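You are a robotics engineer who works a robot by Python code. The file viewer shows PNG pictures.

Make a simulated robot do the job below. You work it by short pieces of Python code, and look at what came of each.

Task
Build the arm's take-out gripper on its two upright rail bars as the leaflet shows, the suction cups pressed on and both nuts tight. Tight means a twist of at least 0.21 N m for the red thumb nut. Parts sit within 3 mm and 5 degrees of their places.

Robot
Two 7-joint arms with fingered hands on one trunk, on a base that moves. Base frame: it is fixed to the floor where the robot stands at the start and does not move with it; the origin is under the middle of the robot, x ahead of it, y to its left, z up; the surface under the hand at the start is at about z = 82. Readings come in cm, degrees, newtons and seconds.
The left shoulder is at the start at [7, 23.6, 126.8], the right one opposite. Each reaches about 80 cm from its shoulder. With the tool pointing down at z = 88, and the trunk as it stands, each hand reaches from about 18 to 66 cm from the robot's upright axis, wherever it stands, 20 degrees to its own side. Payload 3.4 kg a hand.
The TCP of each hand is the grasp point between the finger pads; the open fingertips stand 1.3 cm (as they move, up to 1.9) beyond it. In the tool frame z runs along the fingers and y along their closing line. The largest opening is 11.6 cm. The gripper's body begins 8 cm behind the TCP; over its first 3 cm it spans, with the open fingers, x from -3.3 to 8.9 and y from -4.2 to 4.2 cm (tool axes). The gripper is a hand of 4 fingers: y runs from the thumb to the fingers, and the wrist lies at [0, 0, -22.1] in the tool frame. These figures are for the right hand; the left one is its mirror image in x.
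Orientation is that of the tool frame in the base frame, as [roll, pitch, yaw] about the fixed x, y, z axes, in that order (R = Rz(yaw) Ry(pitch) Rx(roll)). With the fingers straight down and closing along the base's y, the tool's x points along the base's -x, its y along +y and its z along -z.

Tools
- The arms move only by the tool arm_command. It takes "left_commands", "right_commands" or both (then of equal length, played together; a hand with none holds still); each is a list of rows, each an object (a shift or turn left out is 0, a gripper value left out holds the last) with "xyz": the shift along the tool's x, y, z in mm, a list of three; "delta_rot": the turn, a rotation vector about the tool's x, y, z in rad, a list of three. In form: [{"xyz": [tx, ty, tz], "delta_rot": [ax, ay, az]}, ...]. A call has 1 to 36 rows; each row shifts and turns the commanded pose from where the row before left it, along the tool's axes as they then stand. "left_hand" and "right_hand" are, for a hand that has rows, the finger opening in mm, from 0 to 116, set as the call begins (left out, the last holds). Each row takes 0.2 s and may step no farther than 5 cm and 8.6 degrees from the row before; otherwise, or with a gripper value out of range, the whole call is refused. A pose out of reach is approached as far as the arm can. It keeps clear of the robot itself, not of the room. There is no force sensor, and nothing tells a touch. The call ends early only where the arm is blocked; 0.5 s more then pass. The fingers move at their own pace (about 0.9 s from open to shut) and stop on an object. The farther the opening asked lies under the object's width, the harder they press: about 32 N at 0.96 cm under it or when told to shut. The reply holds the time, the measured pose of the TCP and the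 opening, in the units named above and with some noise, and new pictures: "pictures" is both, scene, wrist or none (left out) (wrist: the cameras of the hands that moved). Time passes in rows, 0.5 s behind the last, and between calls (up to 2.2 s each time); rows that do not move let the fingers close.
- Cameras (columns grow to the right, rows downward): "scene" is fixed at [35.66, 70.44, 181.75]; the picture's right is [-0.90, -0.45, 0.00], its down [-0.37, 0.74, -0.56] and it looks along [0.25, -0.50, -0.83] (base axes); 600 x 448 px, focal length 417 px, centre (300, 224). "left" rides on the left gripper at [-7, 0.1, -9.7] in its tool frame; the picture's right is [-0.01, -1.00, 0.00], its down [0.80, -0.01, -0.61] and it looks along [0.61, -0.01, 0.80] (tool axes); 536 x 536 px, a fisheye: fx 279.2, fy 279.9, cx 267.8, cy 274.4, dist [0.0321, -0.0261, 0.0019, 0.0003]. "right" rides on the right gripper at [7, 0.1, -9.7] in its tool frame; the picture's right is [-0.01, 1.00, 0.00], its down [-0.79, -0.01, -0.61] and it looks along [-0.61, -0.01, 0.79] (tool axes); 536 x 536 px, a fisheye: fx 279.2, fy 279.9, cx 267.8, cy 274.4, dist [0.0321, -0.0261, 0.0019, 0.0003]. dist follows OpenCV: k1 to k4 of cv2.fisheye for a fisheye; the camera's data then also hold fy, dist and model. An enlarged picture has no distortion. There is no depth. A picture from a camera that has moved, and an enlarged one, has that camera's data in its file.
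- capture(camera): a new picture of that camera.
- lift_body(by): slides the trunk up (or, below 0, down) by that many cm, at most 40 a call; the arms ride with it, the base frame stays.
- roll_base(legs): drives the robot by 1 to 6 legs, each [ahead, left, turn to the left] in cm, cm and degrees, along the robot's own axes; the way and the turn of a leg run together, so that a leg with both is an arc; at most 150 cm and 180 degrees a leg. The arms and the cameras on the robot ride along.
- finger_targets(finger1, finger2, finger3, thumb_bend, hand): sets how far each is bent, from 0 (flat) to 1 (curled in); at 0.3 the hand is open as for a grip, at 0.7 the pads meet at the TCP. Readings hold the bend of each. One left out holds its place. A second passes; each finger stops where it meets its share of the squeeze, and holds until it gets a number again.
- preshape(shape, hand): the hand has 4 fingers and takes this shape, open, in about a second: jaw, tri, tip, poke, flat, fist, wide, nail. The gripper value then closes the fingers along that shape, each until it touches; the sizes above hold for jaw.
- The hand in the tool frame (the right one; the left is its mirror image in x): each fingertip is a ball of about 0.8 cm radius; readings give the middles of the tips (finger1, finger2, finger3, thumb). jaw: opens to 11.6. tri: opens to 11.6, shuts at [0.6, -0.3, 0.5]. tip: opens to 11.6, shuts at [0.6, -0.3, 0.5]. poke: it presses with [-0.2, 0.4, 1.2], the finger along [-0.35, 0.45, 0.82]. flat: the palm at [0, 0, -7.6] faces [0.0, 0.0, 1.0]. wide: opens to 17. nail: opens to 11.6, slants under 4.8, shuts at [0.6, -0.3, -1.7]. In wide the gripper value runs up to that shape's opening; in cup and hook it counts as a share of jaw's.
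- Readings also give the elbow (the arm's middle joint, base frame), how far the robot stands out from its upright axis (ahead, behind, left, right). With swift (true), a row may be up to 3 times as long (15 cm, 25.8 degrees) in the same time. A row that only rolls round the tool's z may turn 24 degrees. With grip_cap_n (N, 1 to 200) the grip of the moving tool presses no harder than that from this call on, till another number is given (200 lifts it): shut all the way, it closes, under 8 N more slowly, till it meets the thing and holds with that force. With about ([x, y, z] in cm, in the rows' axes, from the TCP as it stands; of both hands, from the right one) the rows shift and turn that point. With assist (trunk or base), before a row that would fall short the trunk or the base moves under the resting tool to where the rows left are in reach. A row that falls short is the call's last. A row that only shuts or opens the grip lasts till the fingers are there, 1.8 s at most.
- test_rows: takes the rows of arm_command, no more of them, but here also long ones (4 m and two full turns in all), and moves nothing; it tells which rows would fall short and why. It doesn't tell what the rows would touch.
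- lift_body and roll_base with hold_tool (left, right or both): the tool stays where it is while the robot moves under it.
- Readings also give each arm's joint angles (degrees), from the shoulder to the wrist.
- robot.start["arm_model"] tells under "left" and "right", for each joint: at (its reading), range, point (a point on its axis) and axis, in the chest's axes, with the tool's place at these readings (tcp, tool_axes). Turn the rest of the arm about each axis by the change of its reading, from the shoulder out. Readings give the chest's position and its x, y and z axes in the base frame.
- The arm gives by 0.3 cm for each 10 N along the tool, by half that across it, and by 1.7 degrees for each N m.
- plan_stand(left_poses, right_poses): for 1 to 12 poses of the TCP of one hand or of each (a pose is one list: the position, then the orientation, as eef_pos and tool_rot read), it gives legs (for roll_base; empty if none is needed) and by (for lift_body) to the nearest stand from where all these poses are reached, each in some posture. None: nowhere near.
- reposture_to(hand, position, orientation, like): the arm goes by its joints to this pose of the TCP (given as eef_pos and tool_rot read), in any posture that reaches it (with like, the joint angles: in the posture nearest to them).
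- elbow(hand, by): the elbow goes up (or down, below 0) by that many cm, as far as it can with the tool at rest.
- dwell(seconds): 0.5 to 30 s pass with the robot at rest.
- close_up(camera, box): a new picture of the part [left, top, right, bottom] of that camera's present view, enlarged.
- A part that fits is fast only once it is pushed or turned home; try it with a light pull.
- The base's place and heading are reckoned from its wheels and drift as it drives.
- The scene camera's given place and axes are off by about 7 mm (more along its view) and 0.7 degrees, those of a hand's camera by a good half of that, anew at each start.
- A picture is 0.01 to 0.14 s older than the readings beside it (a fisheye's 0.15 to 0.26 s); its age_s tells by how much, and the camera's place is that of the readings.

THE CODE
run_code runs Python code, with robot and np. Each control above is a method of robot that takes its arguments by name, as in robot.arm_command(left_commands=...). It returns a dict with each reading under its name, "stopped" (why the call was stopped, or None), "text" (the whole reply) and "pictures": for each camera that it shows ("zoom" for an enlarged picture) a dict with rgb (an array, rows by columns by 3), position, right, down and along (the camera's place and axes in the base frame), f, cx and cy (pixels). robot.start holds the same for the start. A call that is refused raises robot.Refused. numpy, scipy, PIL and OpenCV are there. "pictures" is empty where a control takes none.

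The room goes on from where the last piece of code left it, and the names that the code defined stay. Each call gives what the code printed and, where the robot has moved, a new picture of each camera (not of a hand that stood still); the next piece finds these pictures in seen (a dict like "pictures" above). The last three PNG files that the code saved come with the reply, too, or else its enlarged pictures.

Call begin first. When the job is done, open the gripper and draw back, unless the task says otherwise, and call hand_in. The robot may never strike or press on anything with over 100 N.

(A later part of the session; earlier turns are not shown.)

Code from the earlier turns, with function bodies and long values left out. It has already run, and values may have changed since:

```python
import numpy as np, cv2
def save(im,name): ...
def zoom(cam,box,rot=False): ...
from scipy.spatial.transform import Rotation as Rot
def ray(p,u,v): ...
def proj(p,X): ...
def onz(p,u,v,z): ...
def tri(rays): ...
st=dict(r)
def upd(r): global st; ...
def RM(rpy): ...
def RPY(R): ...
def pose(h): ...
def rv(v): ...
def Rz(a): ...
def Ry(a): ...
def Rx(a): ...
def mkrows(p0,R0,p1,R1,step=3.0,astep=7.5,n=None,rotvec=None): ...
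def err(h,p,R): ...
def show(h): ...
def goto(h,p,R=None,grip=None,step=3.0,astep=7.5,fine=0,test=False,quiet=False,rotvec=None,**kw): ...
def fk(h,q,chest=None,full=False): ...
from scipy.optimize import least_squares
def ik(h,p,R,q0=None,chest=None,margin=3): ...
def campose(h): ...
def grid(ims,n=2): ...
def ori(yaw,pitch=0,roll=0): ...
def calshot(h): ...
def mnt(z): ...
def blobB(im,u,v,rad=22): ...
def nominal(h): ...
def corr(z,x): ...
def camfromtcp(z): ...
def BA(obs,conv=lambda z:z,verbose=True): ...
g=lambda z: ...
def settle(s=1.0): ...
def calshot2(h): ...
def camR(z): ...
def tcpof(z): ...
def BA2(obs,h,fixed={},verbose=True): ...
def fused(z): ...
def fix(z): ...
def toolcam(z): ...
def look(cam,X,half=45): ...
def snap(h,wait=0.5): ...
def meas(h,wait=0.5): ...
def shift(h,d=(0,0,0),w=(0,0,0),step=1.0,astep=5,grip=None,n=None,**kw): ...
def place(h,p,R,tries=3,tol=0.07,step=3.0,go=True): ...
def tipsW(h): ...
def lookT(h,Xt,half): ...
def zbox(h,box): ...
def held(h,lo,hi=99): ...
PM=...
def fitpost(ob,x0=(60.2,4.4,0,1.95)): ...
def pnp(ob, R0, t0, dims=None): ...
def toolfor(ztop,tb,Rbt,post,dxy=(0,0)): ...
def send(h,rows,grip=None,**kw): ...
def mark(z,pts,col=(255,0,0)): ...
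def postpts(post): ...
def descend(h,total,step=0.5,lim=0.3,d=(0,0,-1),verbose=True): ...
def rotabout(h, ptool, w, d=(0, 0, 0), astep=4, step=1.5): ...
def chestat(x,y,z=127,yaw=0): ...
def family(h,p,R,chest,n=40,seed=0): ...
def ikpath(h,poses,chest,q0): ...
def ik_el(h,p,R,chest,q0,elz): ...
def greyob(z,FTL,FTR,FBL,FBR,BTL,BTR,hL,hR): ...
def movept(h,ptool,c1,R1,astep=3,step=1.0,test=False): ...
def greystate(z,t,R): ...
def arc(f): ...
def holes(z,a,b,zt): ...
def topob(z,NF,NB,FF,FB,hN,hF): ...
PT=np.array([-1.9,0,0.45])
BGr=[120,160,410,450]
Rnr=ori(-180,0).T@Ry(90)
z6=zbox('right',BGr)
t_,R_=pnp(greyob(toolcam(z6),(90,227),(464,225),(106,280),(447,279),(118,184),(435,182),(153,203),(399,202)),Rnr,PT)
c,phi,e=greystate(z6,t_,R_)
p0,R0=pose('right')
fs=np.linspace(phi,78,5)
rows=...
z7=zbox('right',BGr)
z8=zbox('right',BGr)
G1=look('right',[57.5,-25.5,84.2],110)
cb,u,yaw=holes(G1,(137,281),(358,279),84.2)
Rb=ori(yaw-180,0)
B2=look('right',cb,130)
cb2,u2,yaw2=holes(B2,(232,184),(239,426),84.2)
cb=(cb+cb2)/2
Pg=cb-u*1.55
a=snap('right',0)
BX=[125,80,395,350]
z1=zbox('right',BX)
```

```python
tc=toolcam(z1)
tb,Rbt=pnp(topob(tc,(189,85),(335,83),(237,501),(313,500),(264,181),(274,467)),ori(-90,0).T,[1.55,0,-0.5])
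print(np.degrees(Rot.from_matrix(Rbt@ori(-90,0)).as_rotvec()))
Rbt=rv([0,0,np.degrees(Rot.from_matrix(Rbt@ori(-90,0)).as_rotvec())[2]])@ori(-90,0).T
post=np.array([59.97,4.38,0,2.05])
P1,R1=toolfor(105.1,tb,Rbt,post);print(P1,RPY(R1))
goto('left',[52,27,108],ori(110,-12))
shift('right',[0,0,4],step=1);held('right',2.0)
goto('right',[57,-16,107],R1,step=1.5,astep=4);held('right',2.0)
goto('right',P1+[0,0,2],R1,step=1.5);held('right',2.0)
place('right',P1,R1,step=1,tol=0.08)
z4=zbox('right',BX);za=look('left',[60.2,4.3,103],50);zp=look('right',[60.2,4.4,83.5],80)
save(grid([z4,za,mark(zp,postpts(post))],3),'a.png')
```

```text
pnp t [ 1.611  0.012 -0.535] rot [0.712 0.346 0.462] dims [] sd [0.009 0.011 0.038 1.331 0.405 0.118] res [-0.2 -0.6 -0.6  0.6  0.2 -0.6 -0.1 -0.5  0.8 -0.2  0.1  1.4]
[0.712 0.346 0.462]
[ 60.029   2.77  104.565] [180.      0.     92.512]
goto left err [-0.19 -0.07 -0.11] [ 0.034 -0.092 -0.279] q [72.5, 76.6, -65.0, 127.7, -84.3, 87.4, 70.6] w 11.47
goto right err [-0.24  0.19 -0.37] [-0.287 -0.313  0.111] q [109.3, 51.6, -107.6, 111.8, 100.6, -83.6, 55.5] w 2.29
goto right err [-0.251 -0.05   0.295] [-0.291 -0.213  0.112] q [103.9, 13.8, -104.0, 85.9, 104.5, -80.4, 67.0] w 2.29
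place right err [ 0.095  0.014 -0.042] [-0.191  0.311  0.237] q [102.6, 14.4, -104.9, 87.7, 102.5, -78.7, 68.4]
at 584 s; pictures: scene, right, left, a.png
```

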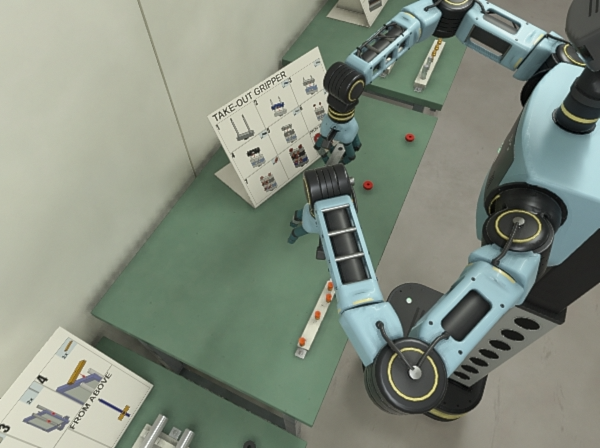

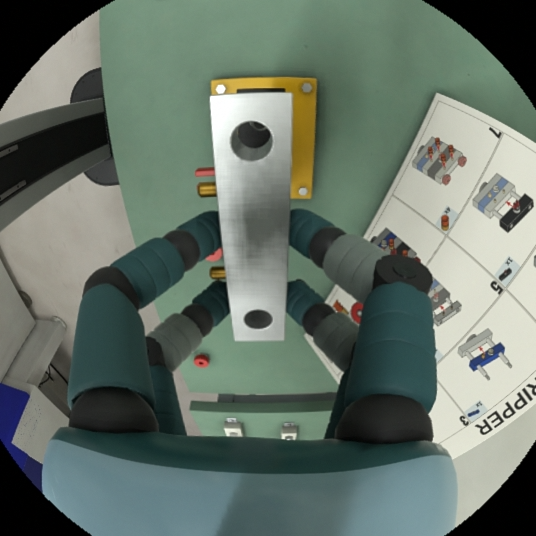

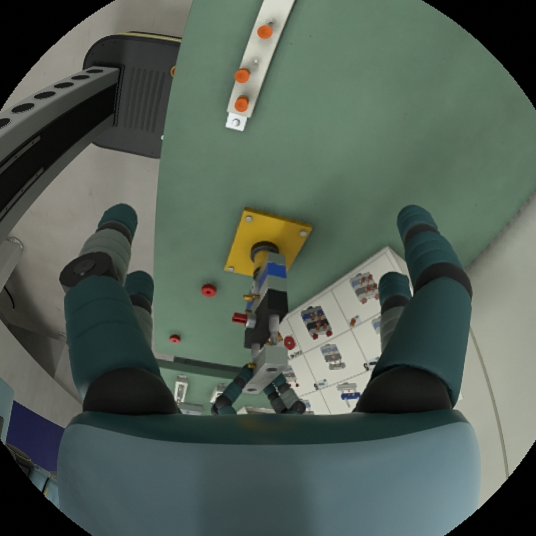

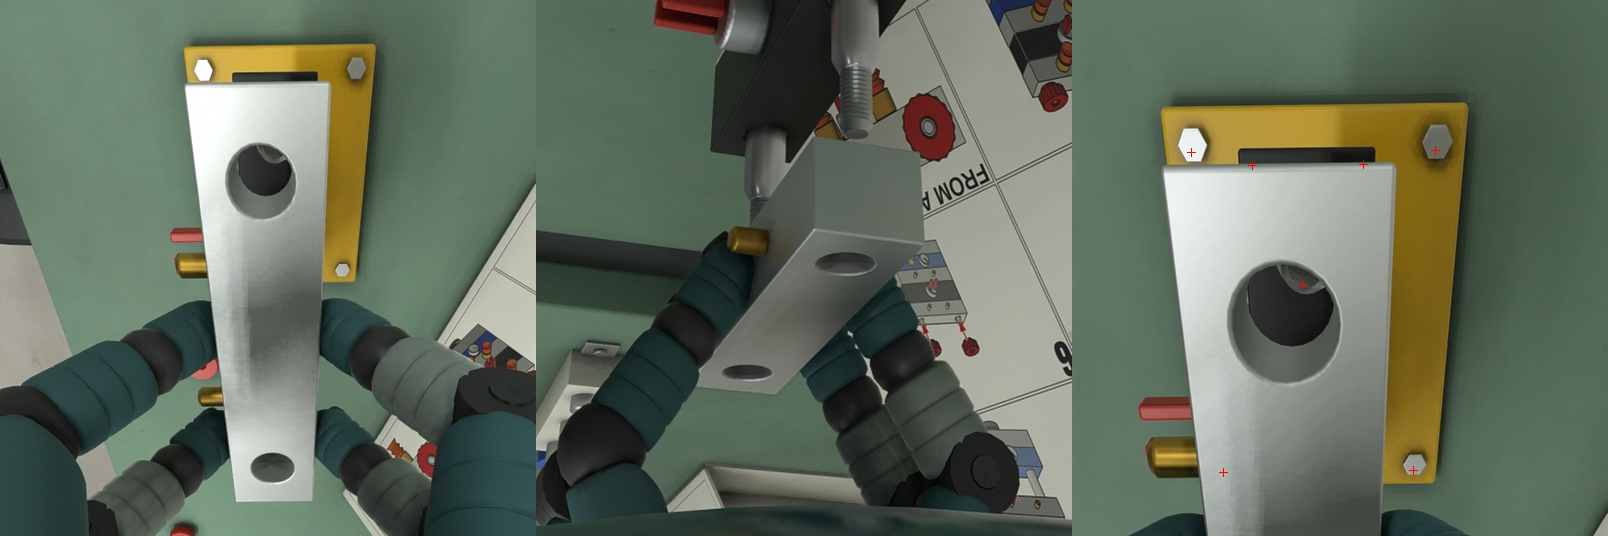

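```python
PM.update({'KLF':(-1.25,5.5,98.3),'KLB':(1.25,5.5,98.3)})
post2=fitpost([(zp,'C2',(121,144)),(zp,'C4',(365,142)),(zp,'C3',(342,465)),(zp,'KLF',(167,150)),(zp,'KLB',(303,148))])
tw,Rw=pnp(topob(z4,(185,85),(331,83),(236,501),(312,500),(261,181),(272,467)),Rz(2.05),[60,4.3,105])
d=post2[:2]-tw[:2];print(d)
shift('right',[d[0],d[1],0],[0,0,post2[3]-2.05-np.degrees(Rot.from_matrix(Rw@Rz(-2.05)).as_rotvec())[2]]);settle()
z4=zbox('right',BX);za=look('left',[60.2,4.3,103],50)
save(grid([z4,za],2),'a.png')
```

```text
post [59.997  4.626 -0.008  2.009] res [-1.181 -0.005  0.429 -0.328  0.076  0.467  1.316 -0.372 -0.955  0.366 -0.076  0.196]
pnp t [ 59.824   4.363 105.147] rot [ 0.517  0.336 -0.105] dims [] sd [0.011 0.009 0.038 0.411 1.328 0.118] res [-0.1 -0.4 -0.5  0.4 -0.1 -0.6 -0.3 -0.5  0.5 -0.2  0.6  1.4]
[0.173 0.264]
at 586 s; pictures: scene, a.png
```

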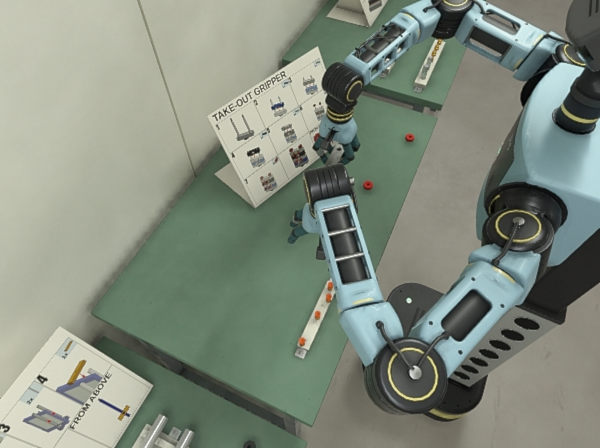

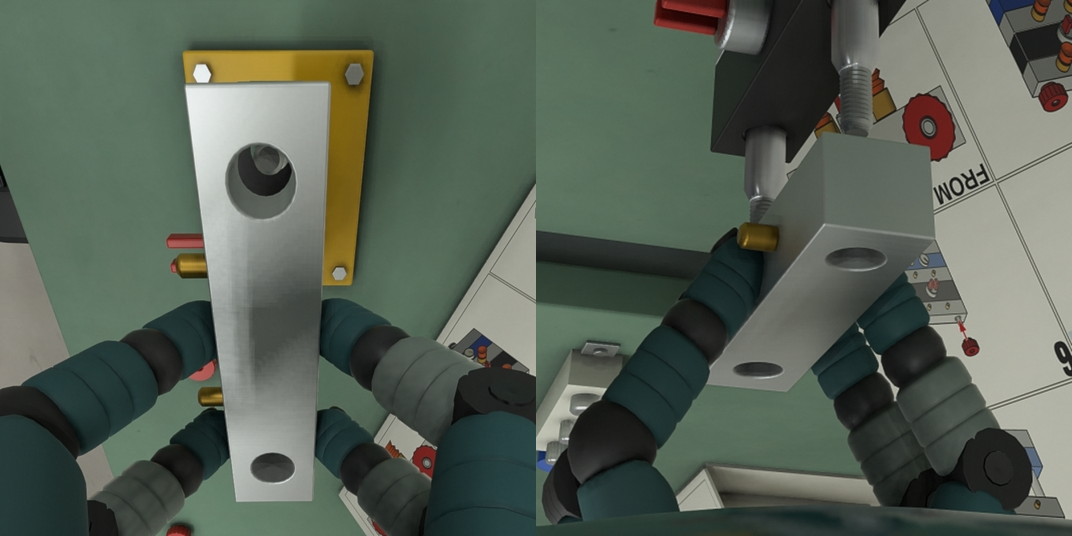

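```python
shift('right',[0.03,0.1,0])
ok=descend('right',2.0,0.5,0.35)
settle(0.5);z4=zbox('right',BX)
if ok: ok=descend('right',st['right_eef_pos'][2]-99.9,0.5,0.38)
settle(0.5);z5=zbox('right',BX);za=look('left',[60.2,4.3,99.5],50);show('right')
save(grid([z4,z5,za],3),'a.png')
```

```text
cmd 0.50 lag -0.09 [ 60.22   3.1  104.  ] [-0.   0.  -0.1] 2.29
cmd 1.00 lag -0.04 [ 60.32   3.15 103.55] [-0.   0.  -0.1] 2.29
cmd 1.50 lag 0.09 [ 60.2    3.29 103.18] [ 0.005 -0.1   -0.1  ] 2.29
cmd 2.00 lag 0.05 [ 60.19   3.14 102.64] [-0.   0.  -0.1] 2.29
cmd 0.50 lag -0.02 [ 60.21   3.21 102.12] [-0.1   -0.005 -0.   ] 2.29
cmd 1.00 lag -0.04 [ 60.28   3.19 101.6 ] [-0.105  0.095  0.   ] 2.3
cmd 1.50 lag 0.05 [ 60.2    3.02 101.19] [-0.1   -0.005 -0.   ] 2.29
cmd 2.00 lag 0.00 [ 60.19   3.1  100.64] [-0.1   -0.005 -0.1  ] 2.29
cmd 2.50 lag 0.06 [ 60.21   3.09 100.2 ] [-0.105  0.095  0.   ] 2.29
cmd 2.74 lag 0.23 [ 60.17   3.07 100.13] [0. 0. 0.] 2.3
right [60.17, 3.07, 100.13] [179.7, -0.1, 92.9] w 2.3 q [97.6, 12.9, -107.2, 85.8, 98.4, -75.0, 68.2] elb [47.64, -24.24, 129.51] chest [13.62, 2.9, 127.01]
at 594 s; pictures: scene, right, a.png
```

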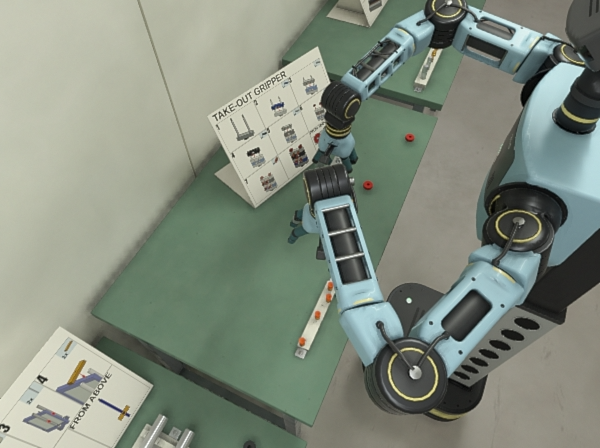

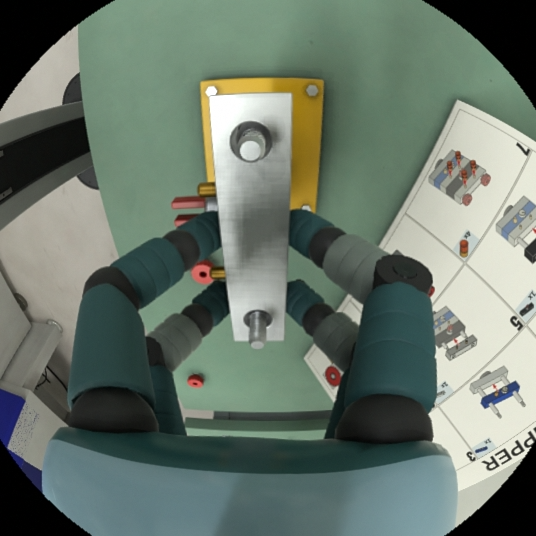

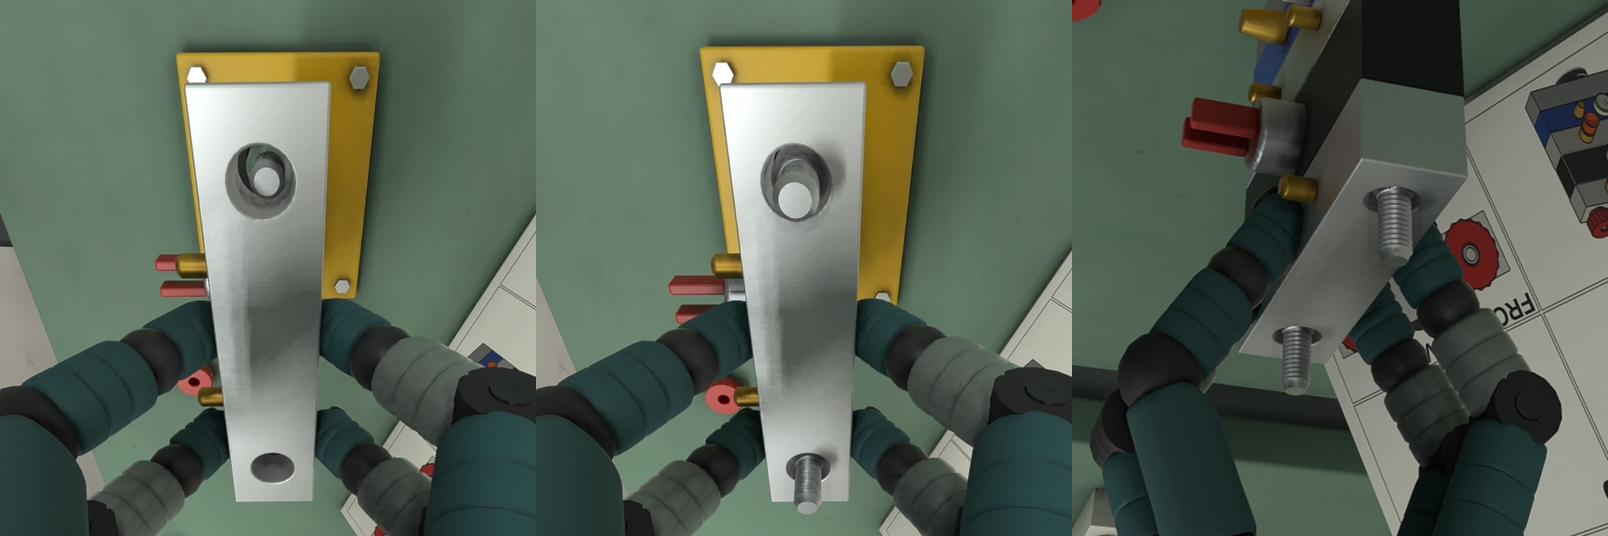

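```python
send('right',[{'xyz':[0,0,0]}]*3,grip=60);settle(0.5)
shift('right',[0,0,3],step=0.5)
shift('right',[0,0,3],step=1.5);settle()
T1=look('right',[60,4.5,102],100)
goto('right',[54,-10,106],ori(0))
goto('right',[52,-10.5,90],ori(0,5));settle()
n1=look('right',[53.3,-10,83],45)
goto('right',[50,-10.5,89],ori(0,25));settle()
n2=look('right',[53.3,-10,83],45)
save(grid([T1,n1,n2],3),'a.png')
```

```text
goto right err [-0.04 -0.1  -0.15] [-0.2   -0.099  0.3  ] q [104.0, 44.2, -102.3, 116.9, 97.9, -83.2, -18.3] w 5.93
goto right err [ 0.03  0.01 -0.13] [ 0.099 -0.2    0.109] q [87.4, 42.0, -116.1, 117.8, 69.0, -66.0, -8.1] w 5.93
goto right err [-0.1   0.08  0.19] [ 0.181  0.4   -0.015] q [83.6, 43.3, -124.6, 132.3, 31.4, -71.6, 17.5] w 5.93
at 608 s; pictures: scene, right, a.png
```

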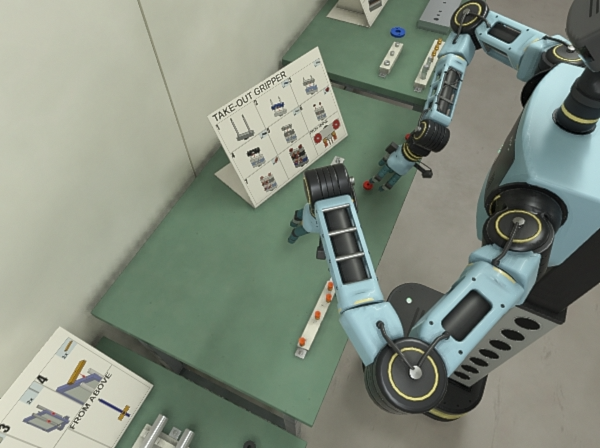

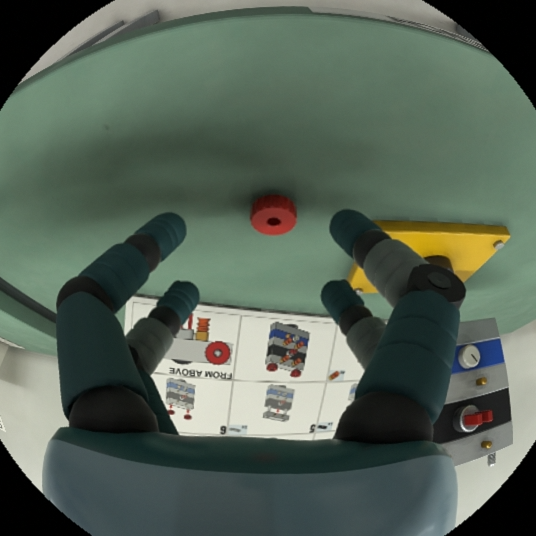

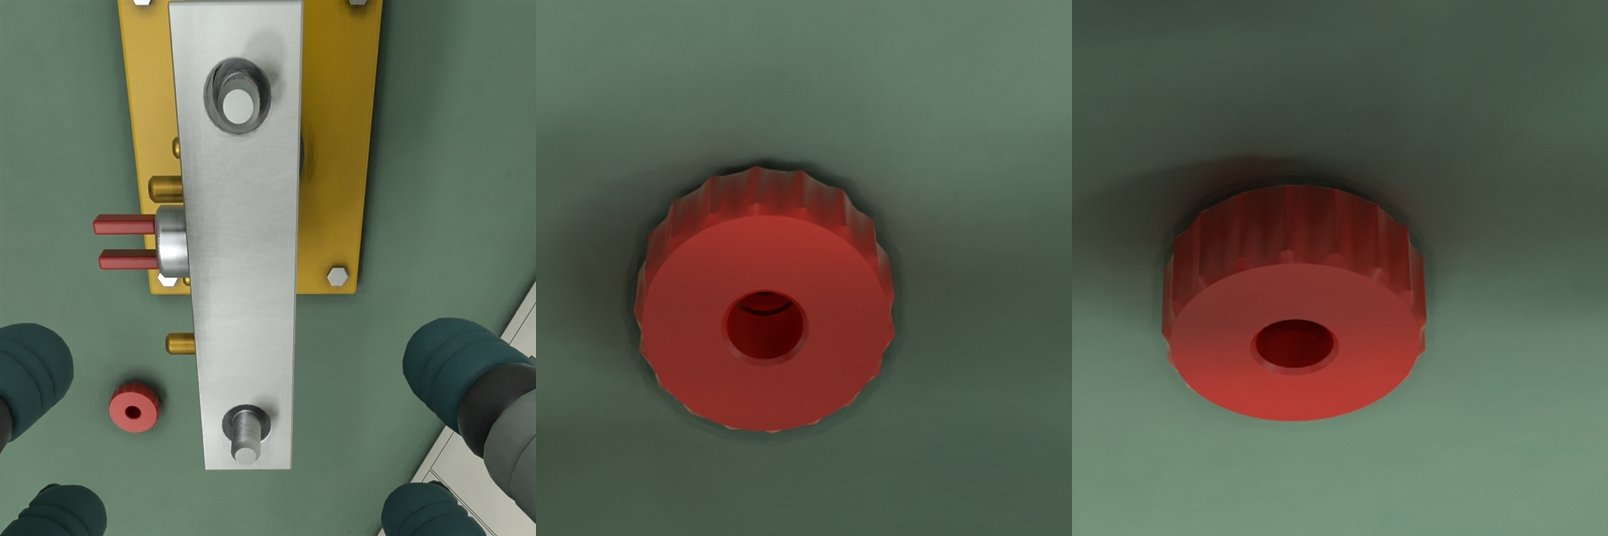

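```python
Nc,e_=tri([ray(n1,229,327),ray(n2,223,345)]);print(Nc,e_)
zt=Nc[2]
print('top dia',np.linalg.norm(onz(n1,107,325,zt)-onz(n1,352,325,zt)),'outer',np.linalg.norm(onz(n1,99,318,zt-.15)-onz(n1,358,318,zt-.15)),'hole',np.linalg.norm(onz(n1,191,327,zt)-onz(n1,267,327,zt)))
o,d=ray(n2,219,184);X=o+d*(Nc[0]-1.42-o[0])/d[0];print('knurl bottom',X)
print('tips',onz(T1,238,106,102.05),onz(T1,246,456,102.05))
tw,Rw=pnp(topob(T1,(169,2),(303,1),(205,469),(291,469),(237,96),(246,423)),Rz(2.05),[60,4.3,100.5])
post=fitpost([(T1,'TL',(238,106)),(T1,'TR',(246,456)),(T1,'C3',(337,275))])
```

```text
[53.247 -9.857 83.671] [0.02, 0.02]
top dia 2.7696705452562265 outer 2.946352453577513 hole 0.8600063647384208
knurl bottom [51.827 -9.92  82.667]
tips [ 59.898   8.567 102.05 ] [ 60.232   0.576 102.05 ]
pnp t [ 60.042   4.611 100.706] rot [ 0.815 -0.866  0.529] dims [] sd [0.01  0.01  0.064 0.661 1.552 0.112] res [-0.3  0.4 -0.5  0.2  0.3 -1.1 -0.9 -0.9  0.9 -1.2  0.5  2.6]
post [60.061  4.572 -0.011  2.265] res [ 0.262 -0.226 -0.484 -0.249  0.225  1.156 -0.11   1.049]
at 608 s; pictures: none, as the robot has not moved
```

```python
goto('right',[53.25,-9.86,88],ori(0),grip=36)
Rn_=ori(0);Pg=np.array([Nc[0],Nc[1],83.15+0.45])
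place('right',Pg+[0,0,2],Rn_,tol=0.1)
n3=look('right',Nc,60)
place('right',Pg,Rn_,step=0.7,tol=0.07)
BN=[190,185,330,325]
a=zbox('right',BN)
send('right',[{'xyz':[0,0,0]}],grip=0,grip_cap_n=12);settle();print(st['right_fingertips'],st['right_grip_width'])
b=zbox('right',BN)
save(grid([mark(n3,[Nc],(0,255,0)),a,b],3),'a.png')
```

```text
goto right err [ 0.19  0.   -0.03] [ 0.1 -0.1  0.1] q [86.7, 37.3, -117.0, 109.0, 77.0, -63.8, -14.5] w 3.62
place right err [-0.051 -0.013  0.047] [0.113 0.179 0.063] q [83.4, 35.9, -117.8, 105.9, 74.3, -61.4, -14.3]
place right err [ 0.049 -0.048  0.052] [0.199 0.004 0.102] q [82.0, 34.0, -119.7, 103.0, 73.5, -58.9, -14.2]
[[1.94, 0.65, 0.27], [-1.99, 0.77, 0.26], [-1.84, -0.67, 0.22], [1.89, -0.61, 0.34]] 0.37
at 622 s; pictures: scene, right, a.png
```

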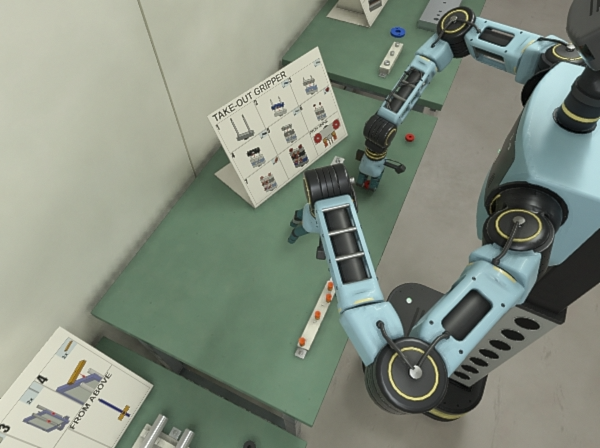

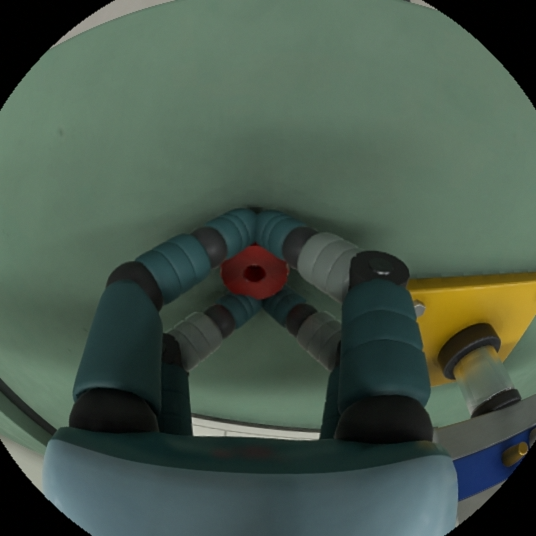

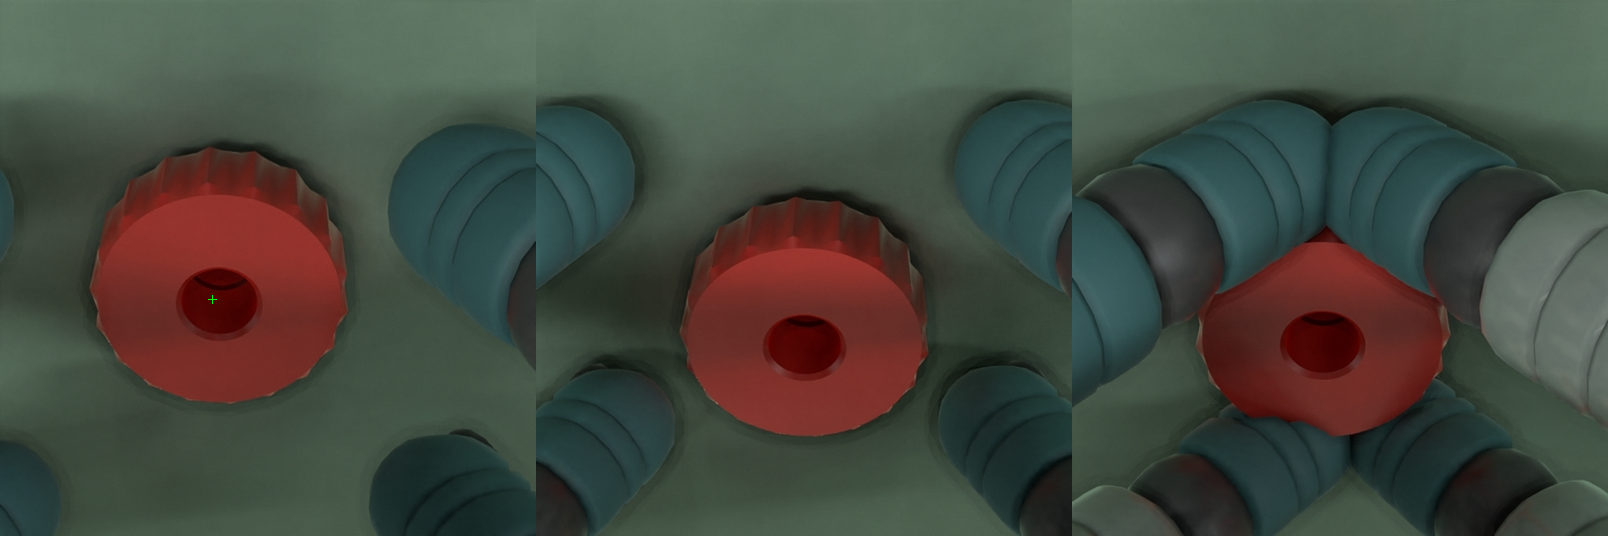

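```python
send('right',[{'xyz':[0,0,0]}]*2,grip=0,grip_cap_n=20);settle(0.5);print(st['right_fingertips'],st['right_grip_width'])
a=zbox('right',BN)
shift('right',[0,0,0.7],step=0.3);settle(1)
b=zbox('right',BN);print(st['right_fingertips'],st['right_grip_width'])
settle(6)
c=zbox('right',BN);print(st['right_fingertips'],st['right_grip_width'])
save(grid([a,b,c],3),'a.png')
```

```text
[[1.91, 0.21, 0.14], [-1.92, 0.34, 0.24], [-1.9, -0.34, 0.05], [2.01, -0.36, 0.26]] 0.0
[[1.91, 0.21, 0.14], [-1.92, 0.41, 0.2], [-1.83, -0.45, 0.14], [2.01, -0.36, 0.26]] 0.0
[[1.91, 0.21, 0.14], [-1.92, 0.41, 0.2], [-1.83, -0.45, 0.14], [2.01, -0.36, 0.26]] 0.0
at 632 s; pictures: scene, right, a.png
```

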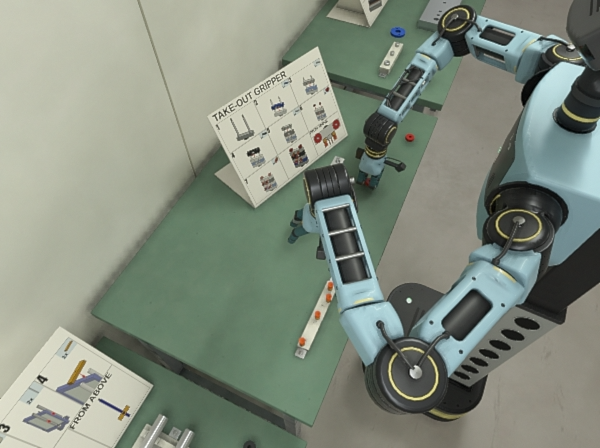

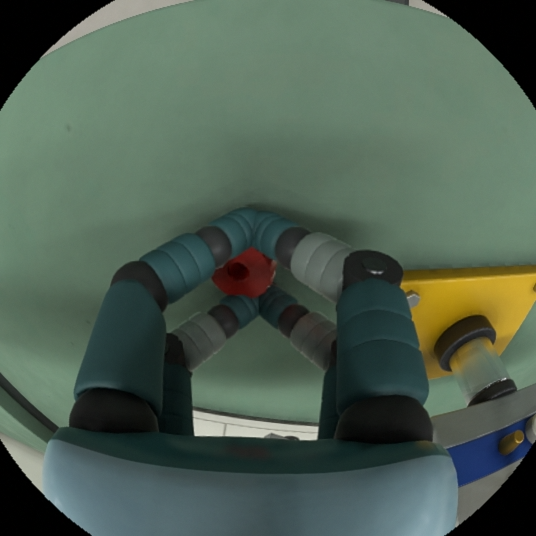

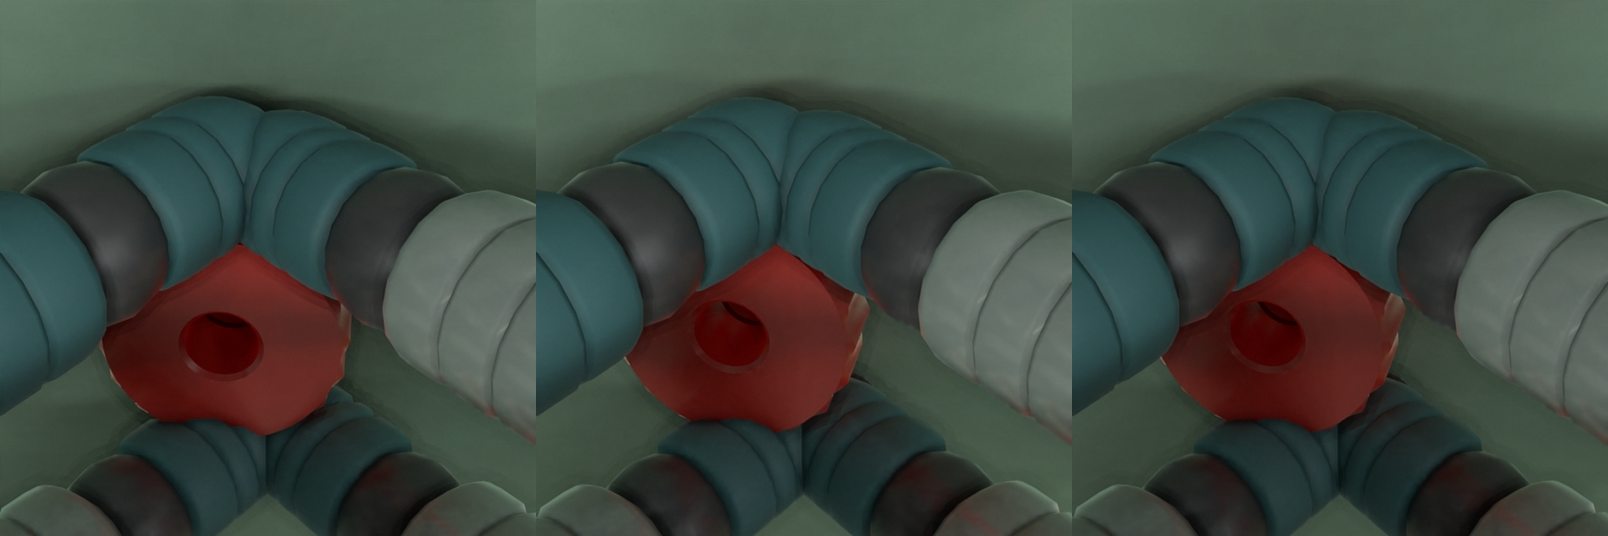

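```python
shift('right',[0,0,-0.6],step=0.3)
send('right',[{'xyz':[0,0,0]}]*3,grip=20);send('right',[{'xyz':[0,0,0]}]*3,grip=42);settle(0.5)
shift('right',[0,0,2.2],step=0.5)
upd(robot.preshape(shape='tip',hand='right'));send('right',[{'xyz':[0,0,0]}]*2,grip=42)
PN=np.array([1.9,0,0.45])
goto('right',np.array([Nc[0],Nc[1],85.5])-Rn_@PN,Rn_);settle()
n3=look('right',Nc,60);save(mark(n3,[Nc],(0,255,0)),'a.png')
```

```text
goto right err [-0.173  0.183 -0.31 ] [-0.3 -0.1  0. ] q [84.2, 35.3, -116.8, 102.2, 78.0, -61.6, -18.8] w 2.9
at 642 s; pictures: scene, right, a.png
```

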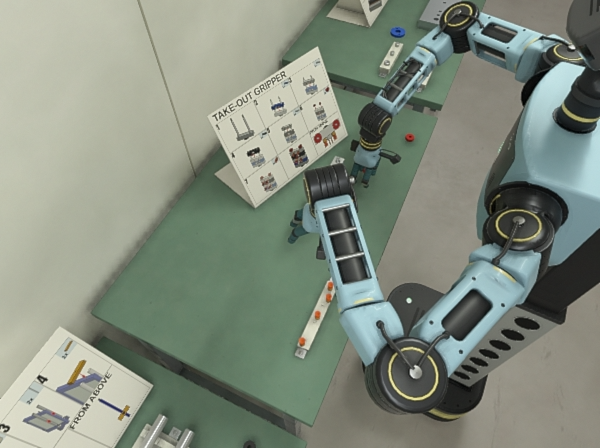

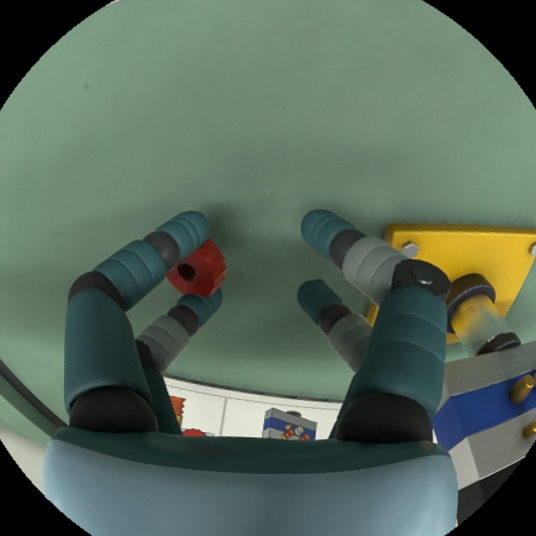

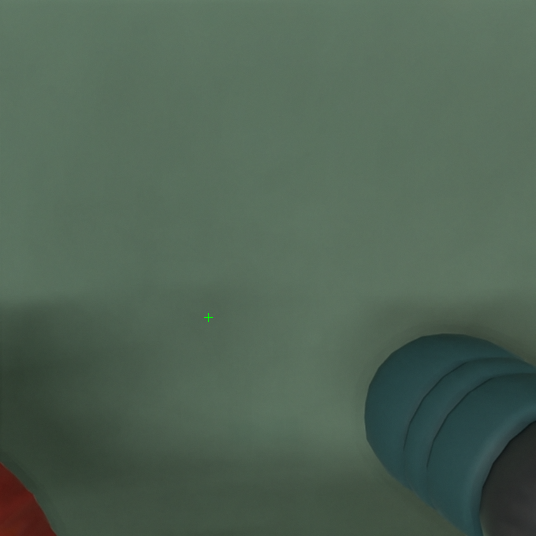

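```python
print(st['right_fingertips'],st['right_bend']);show('right')
a=zbox('right',[150,220,240,310])
P,R=pose('right');Xn=P+R@np.array([0,-3,0.3])
b=look('scene',Xn,25);c=look('left',Xn,30)
save(grid([a,b,c],3),'a.png')
```

```text
[[1.9, 2.69, 0.38], [-1.86, 2.72, 0.43], [-1.87, -2.75, 0.49], [1.87, -2.77, 0.35]] [0.57, 0.57, 0.57, 0.55]
right [55.36, -10.04, 86.27] [179.6, -0.1, 180.0] w 4.05 q [84.2, 35.4, -116.8, 102.3, 77.7, -61.4, -18.6] elb [43.86, -34.62, 123.27] chest [13.48, 2.97, 126.85]
at 642 s; pictures: a.png
```

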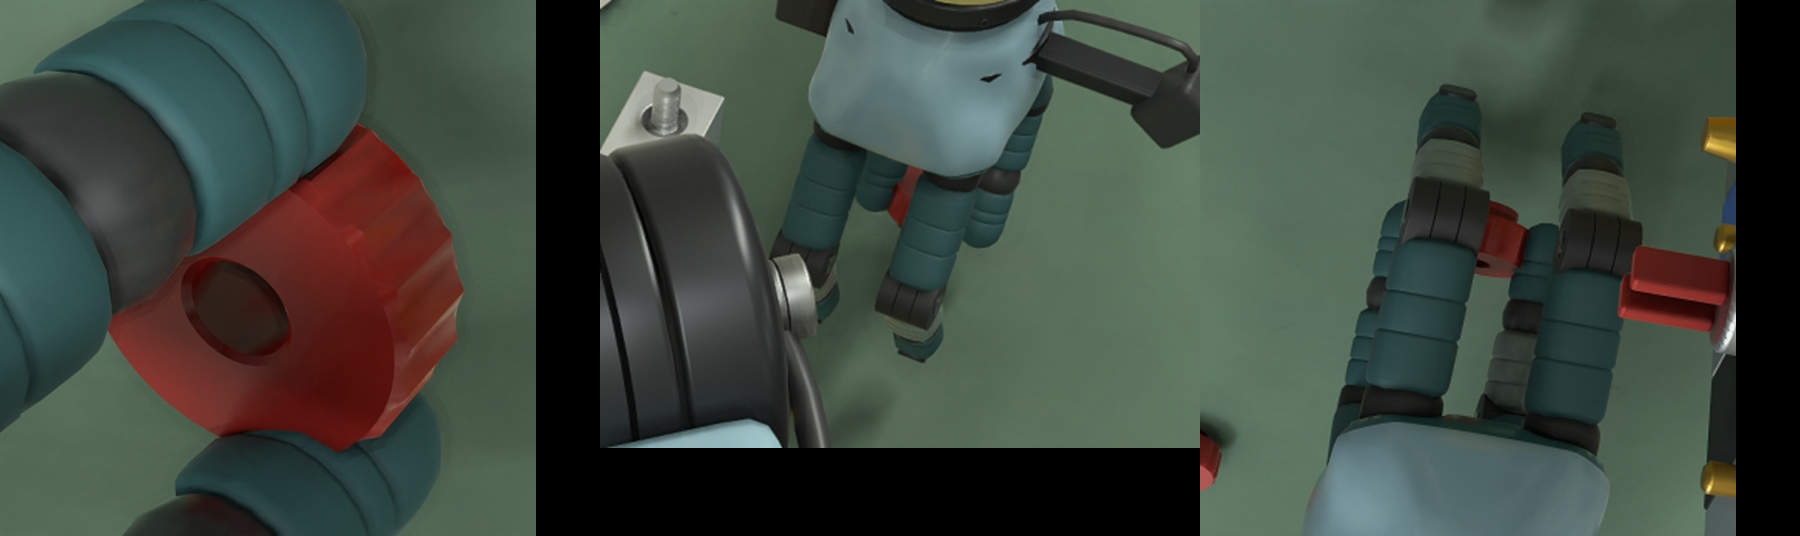

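```python
def circfit(sets,c0,n0):
    # sets: (cam,radius,depth along -n,[uv..]); fit centre of top face and its normal
    n0=np.array(n0,float)/np.linalg.norm(n0);a=np.cross(n0,[0.3,0.5,0.1]);a/=np.linalg.norm(a);b=np.cross(n0,a)
    def f(x):
        n=n0+x[3]*a+x[4]*b;n/=np.linalg.norm(n);r=[]
        for z,rad,dep,uvs in sets:
            c=x[:3]-n*dep
            for uv in uvs:
                o,d=ray(z,*uv);X=o+d*((c-o)@n)/(d@n);r.append(np.linalg.norm(X-c)-rad)
        return np.array(r)
    s=least_squares(f,np.r_[c0,0,0]);n=n0+s.x[3]*a+s.x[4]*b;n/=np.linalg.norm(n)
    print('centre',s.x[:3],'normal',n,'rms',np.sqrt(np.mean(s.fun**2)));return s.x[:3],n
circfit([(toolcam(a),0.5,0,[(181,280),(200,257),(240,262),(280,295),(292,335),(268,365),(225,353),(195,320)]),(toolcam(a),1.385,0,[(110,325),(150,380),(215,430),(385,395),(393,345),(380,290),(345,230),(300,185)])],[0,-2.8,0],[0,-0.5,-0.85])
upd(robot.finger_targets(finger3=0.68,thumb_bend=0.68,hand='right'));settle(0.5);print(st['right_fingertips'],st['right_bend'])
a=zbox('right',BN);save(a['rgb'],'a.png')
```

```text
centre [ 0.046 -3.156  0.058] normal [ 0.096 -0.336 -0.937] rms 0.023056442427458145
[[1.87, 2.78, 0.51], [-1.86, 2.72, 0.43], [-1.91, -2.35, 0.48], [1.89, -2.26, 0.65]] [0.56, 0.57, 0.6, 0.62]
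at 644 s; pictures: scene, right, a.png
```

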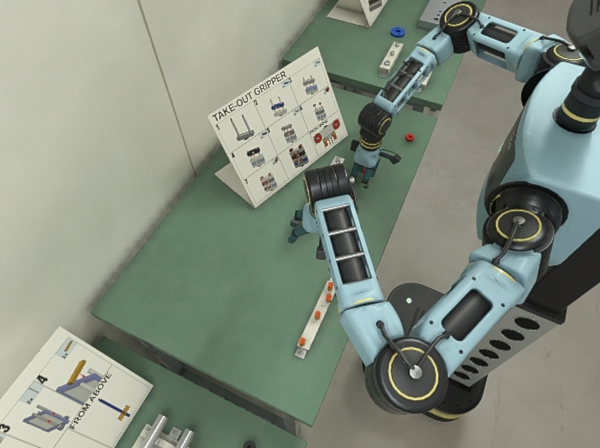

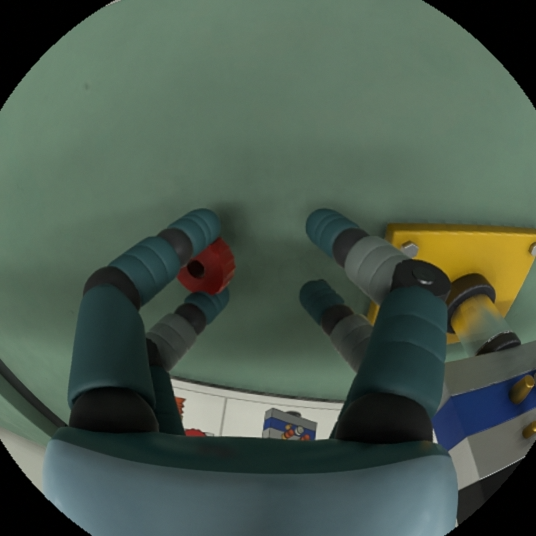

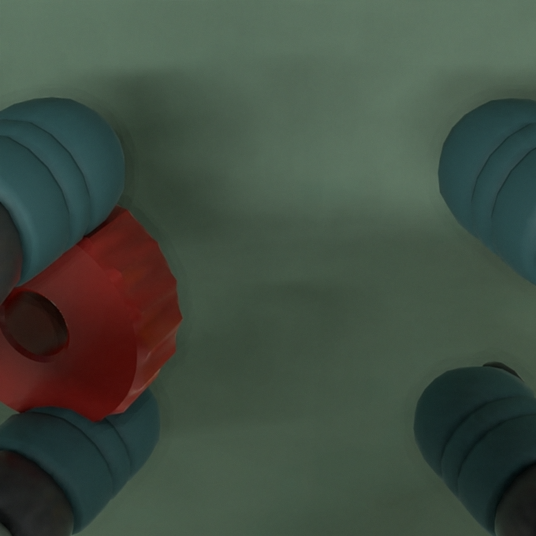

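```python
P,R=meas('right');print(P)
shift('right',[0,0,84.1-P[2]],step=0.4)
P,R=meas('right');print(P)
BW=[150,200,290,340]
a=zbox('right',BW)
shift('right',[0,0,83.62-P[2]],step=0.12)
P,R=meas('right');print(P)
b=zbox('right',BW);save(grid([a,b]),'a.png')
```

```text
[ 55.305 -10.047  86.205]
[55.213 -9.909 83.956]
[55.165 -9.806 83.796]
at 648 s; pictures: scene, right, a.png
```

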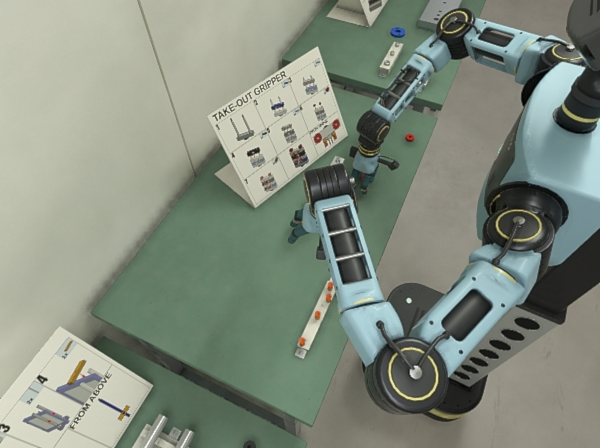

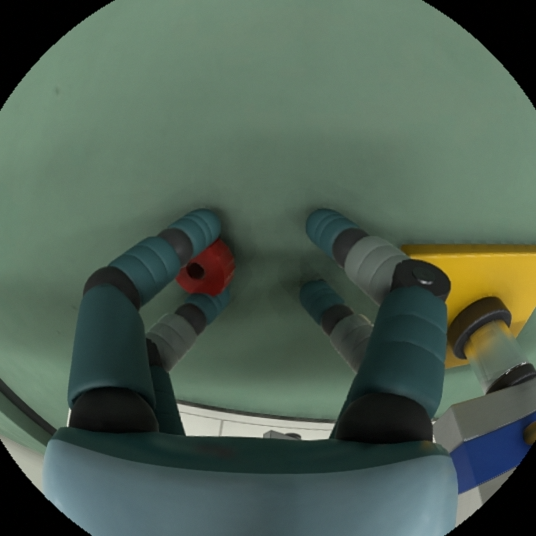

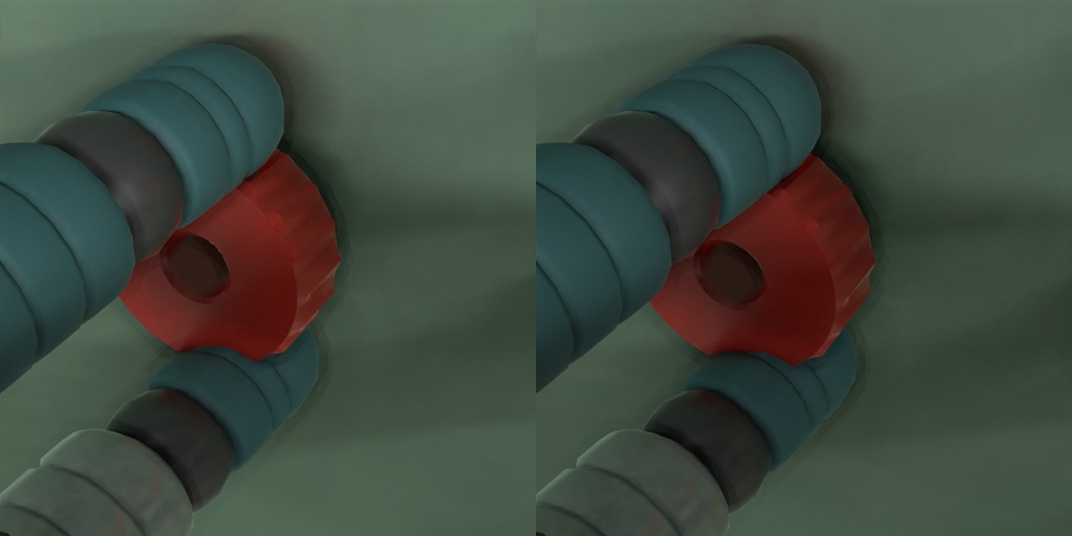

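```python
circfit([(b,0.5,0,[(158,255),(170,239),(198,240),(222,265),(228,290),(212,307),(185,302),(165,282)]),(b,1.385,0,[(116,297),(140,330),(170,352),(292,330),(298,295),(288,255),(262,215),(235,190)])],[55.2,-12.5,83.8],[0,-0.5,0.85])
p0,R0=pose('right')
send('right',mkrows(p0,R0,p0+[0,0.6,-0.22],R0,n=4))
P,R=meas('right');print(P)
c=zbox('right',BW);save(grid([b,c]),'a.png')
```

```text
centre [ 55.047 -12.544  83.773] normal [-0.122 -0.338  0.933] rms 0.017816754107736046
[55.181 -9.35  83.573]
at 650 s; pictures: scene, right, a.png
```

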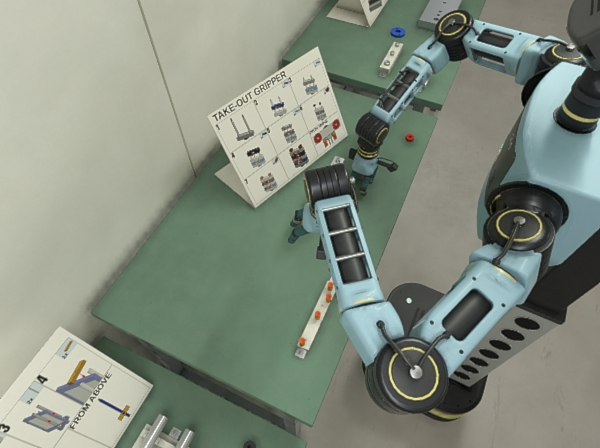

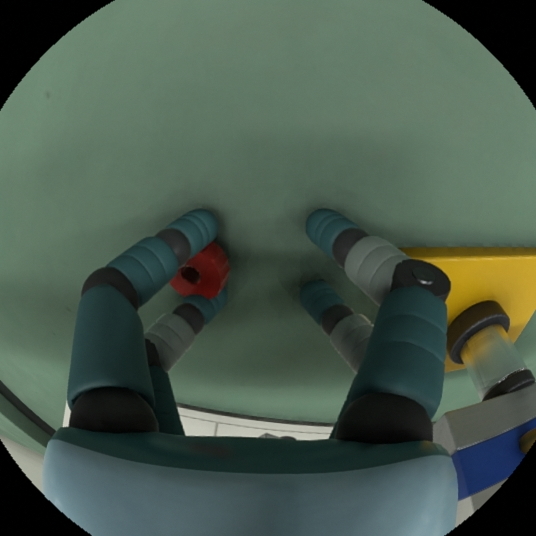

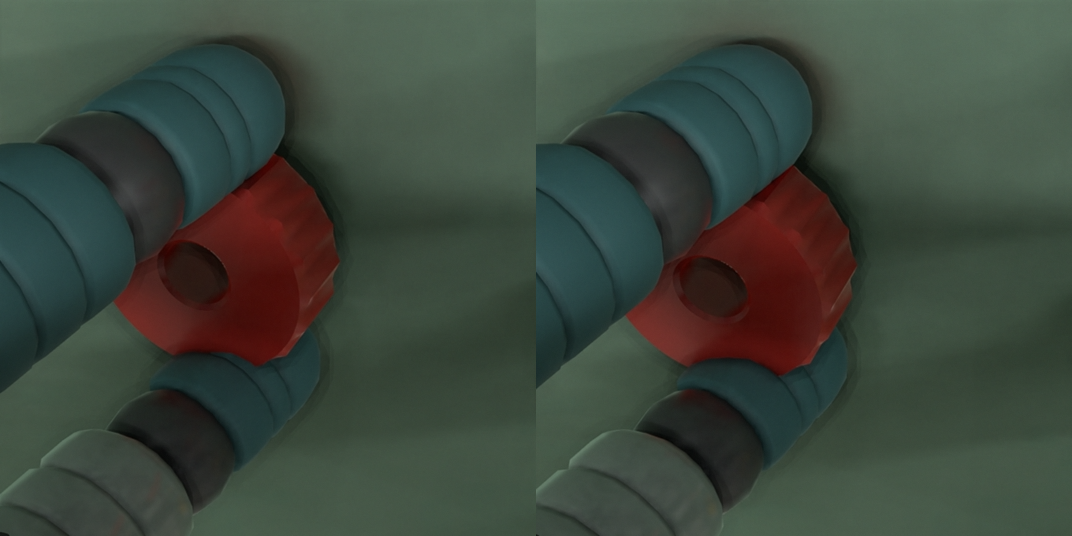

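```python
shift('right',[0,0,0.1])
ims=[]
for bnd in [0.54,0.49,0.44,0.36]:
    upd(robot.finger_targets(finger3=bnd,hand='right'));settle(0.5);print(st['right_fingertips'][2:],st['right_bend'])
    ims.append(zbox('right',[110,190,270,350]))
save(grid(ims,2),'a.png')
```

```text
[[-1.94, -3.38, 0.39], [1.84, -2.47, 0.66]] [0.56, 0.57, 0.52, 0.62]
[[-1.89, -3.8, 0.51], [1.84, -2.47, 0.66]] [0.56, 0.57, 0.49, 0.62]
[[-1.86, -4.59, 0.55], [1.84, -2.47, 0.66]] [0.56, 0.57, 0.44, 0.62]
[[-1.88, -5.71, 0.4], [1.84, -2.47, 0.66]] [0.56, 0.57, 0.36, 0.62]
at 657 s; pictures: scene, a.png
```

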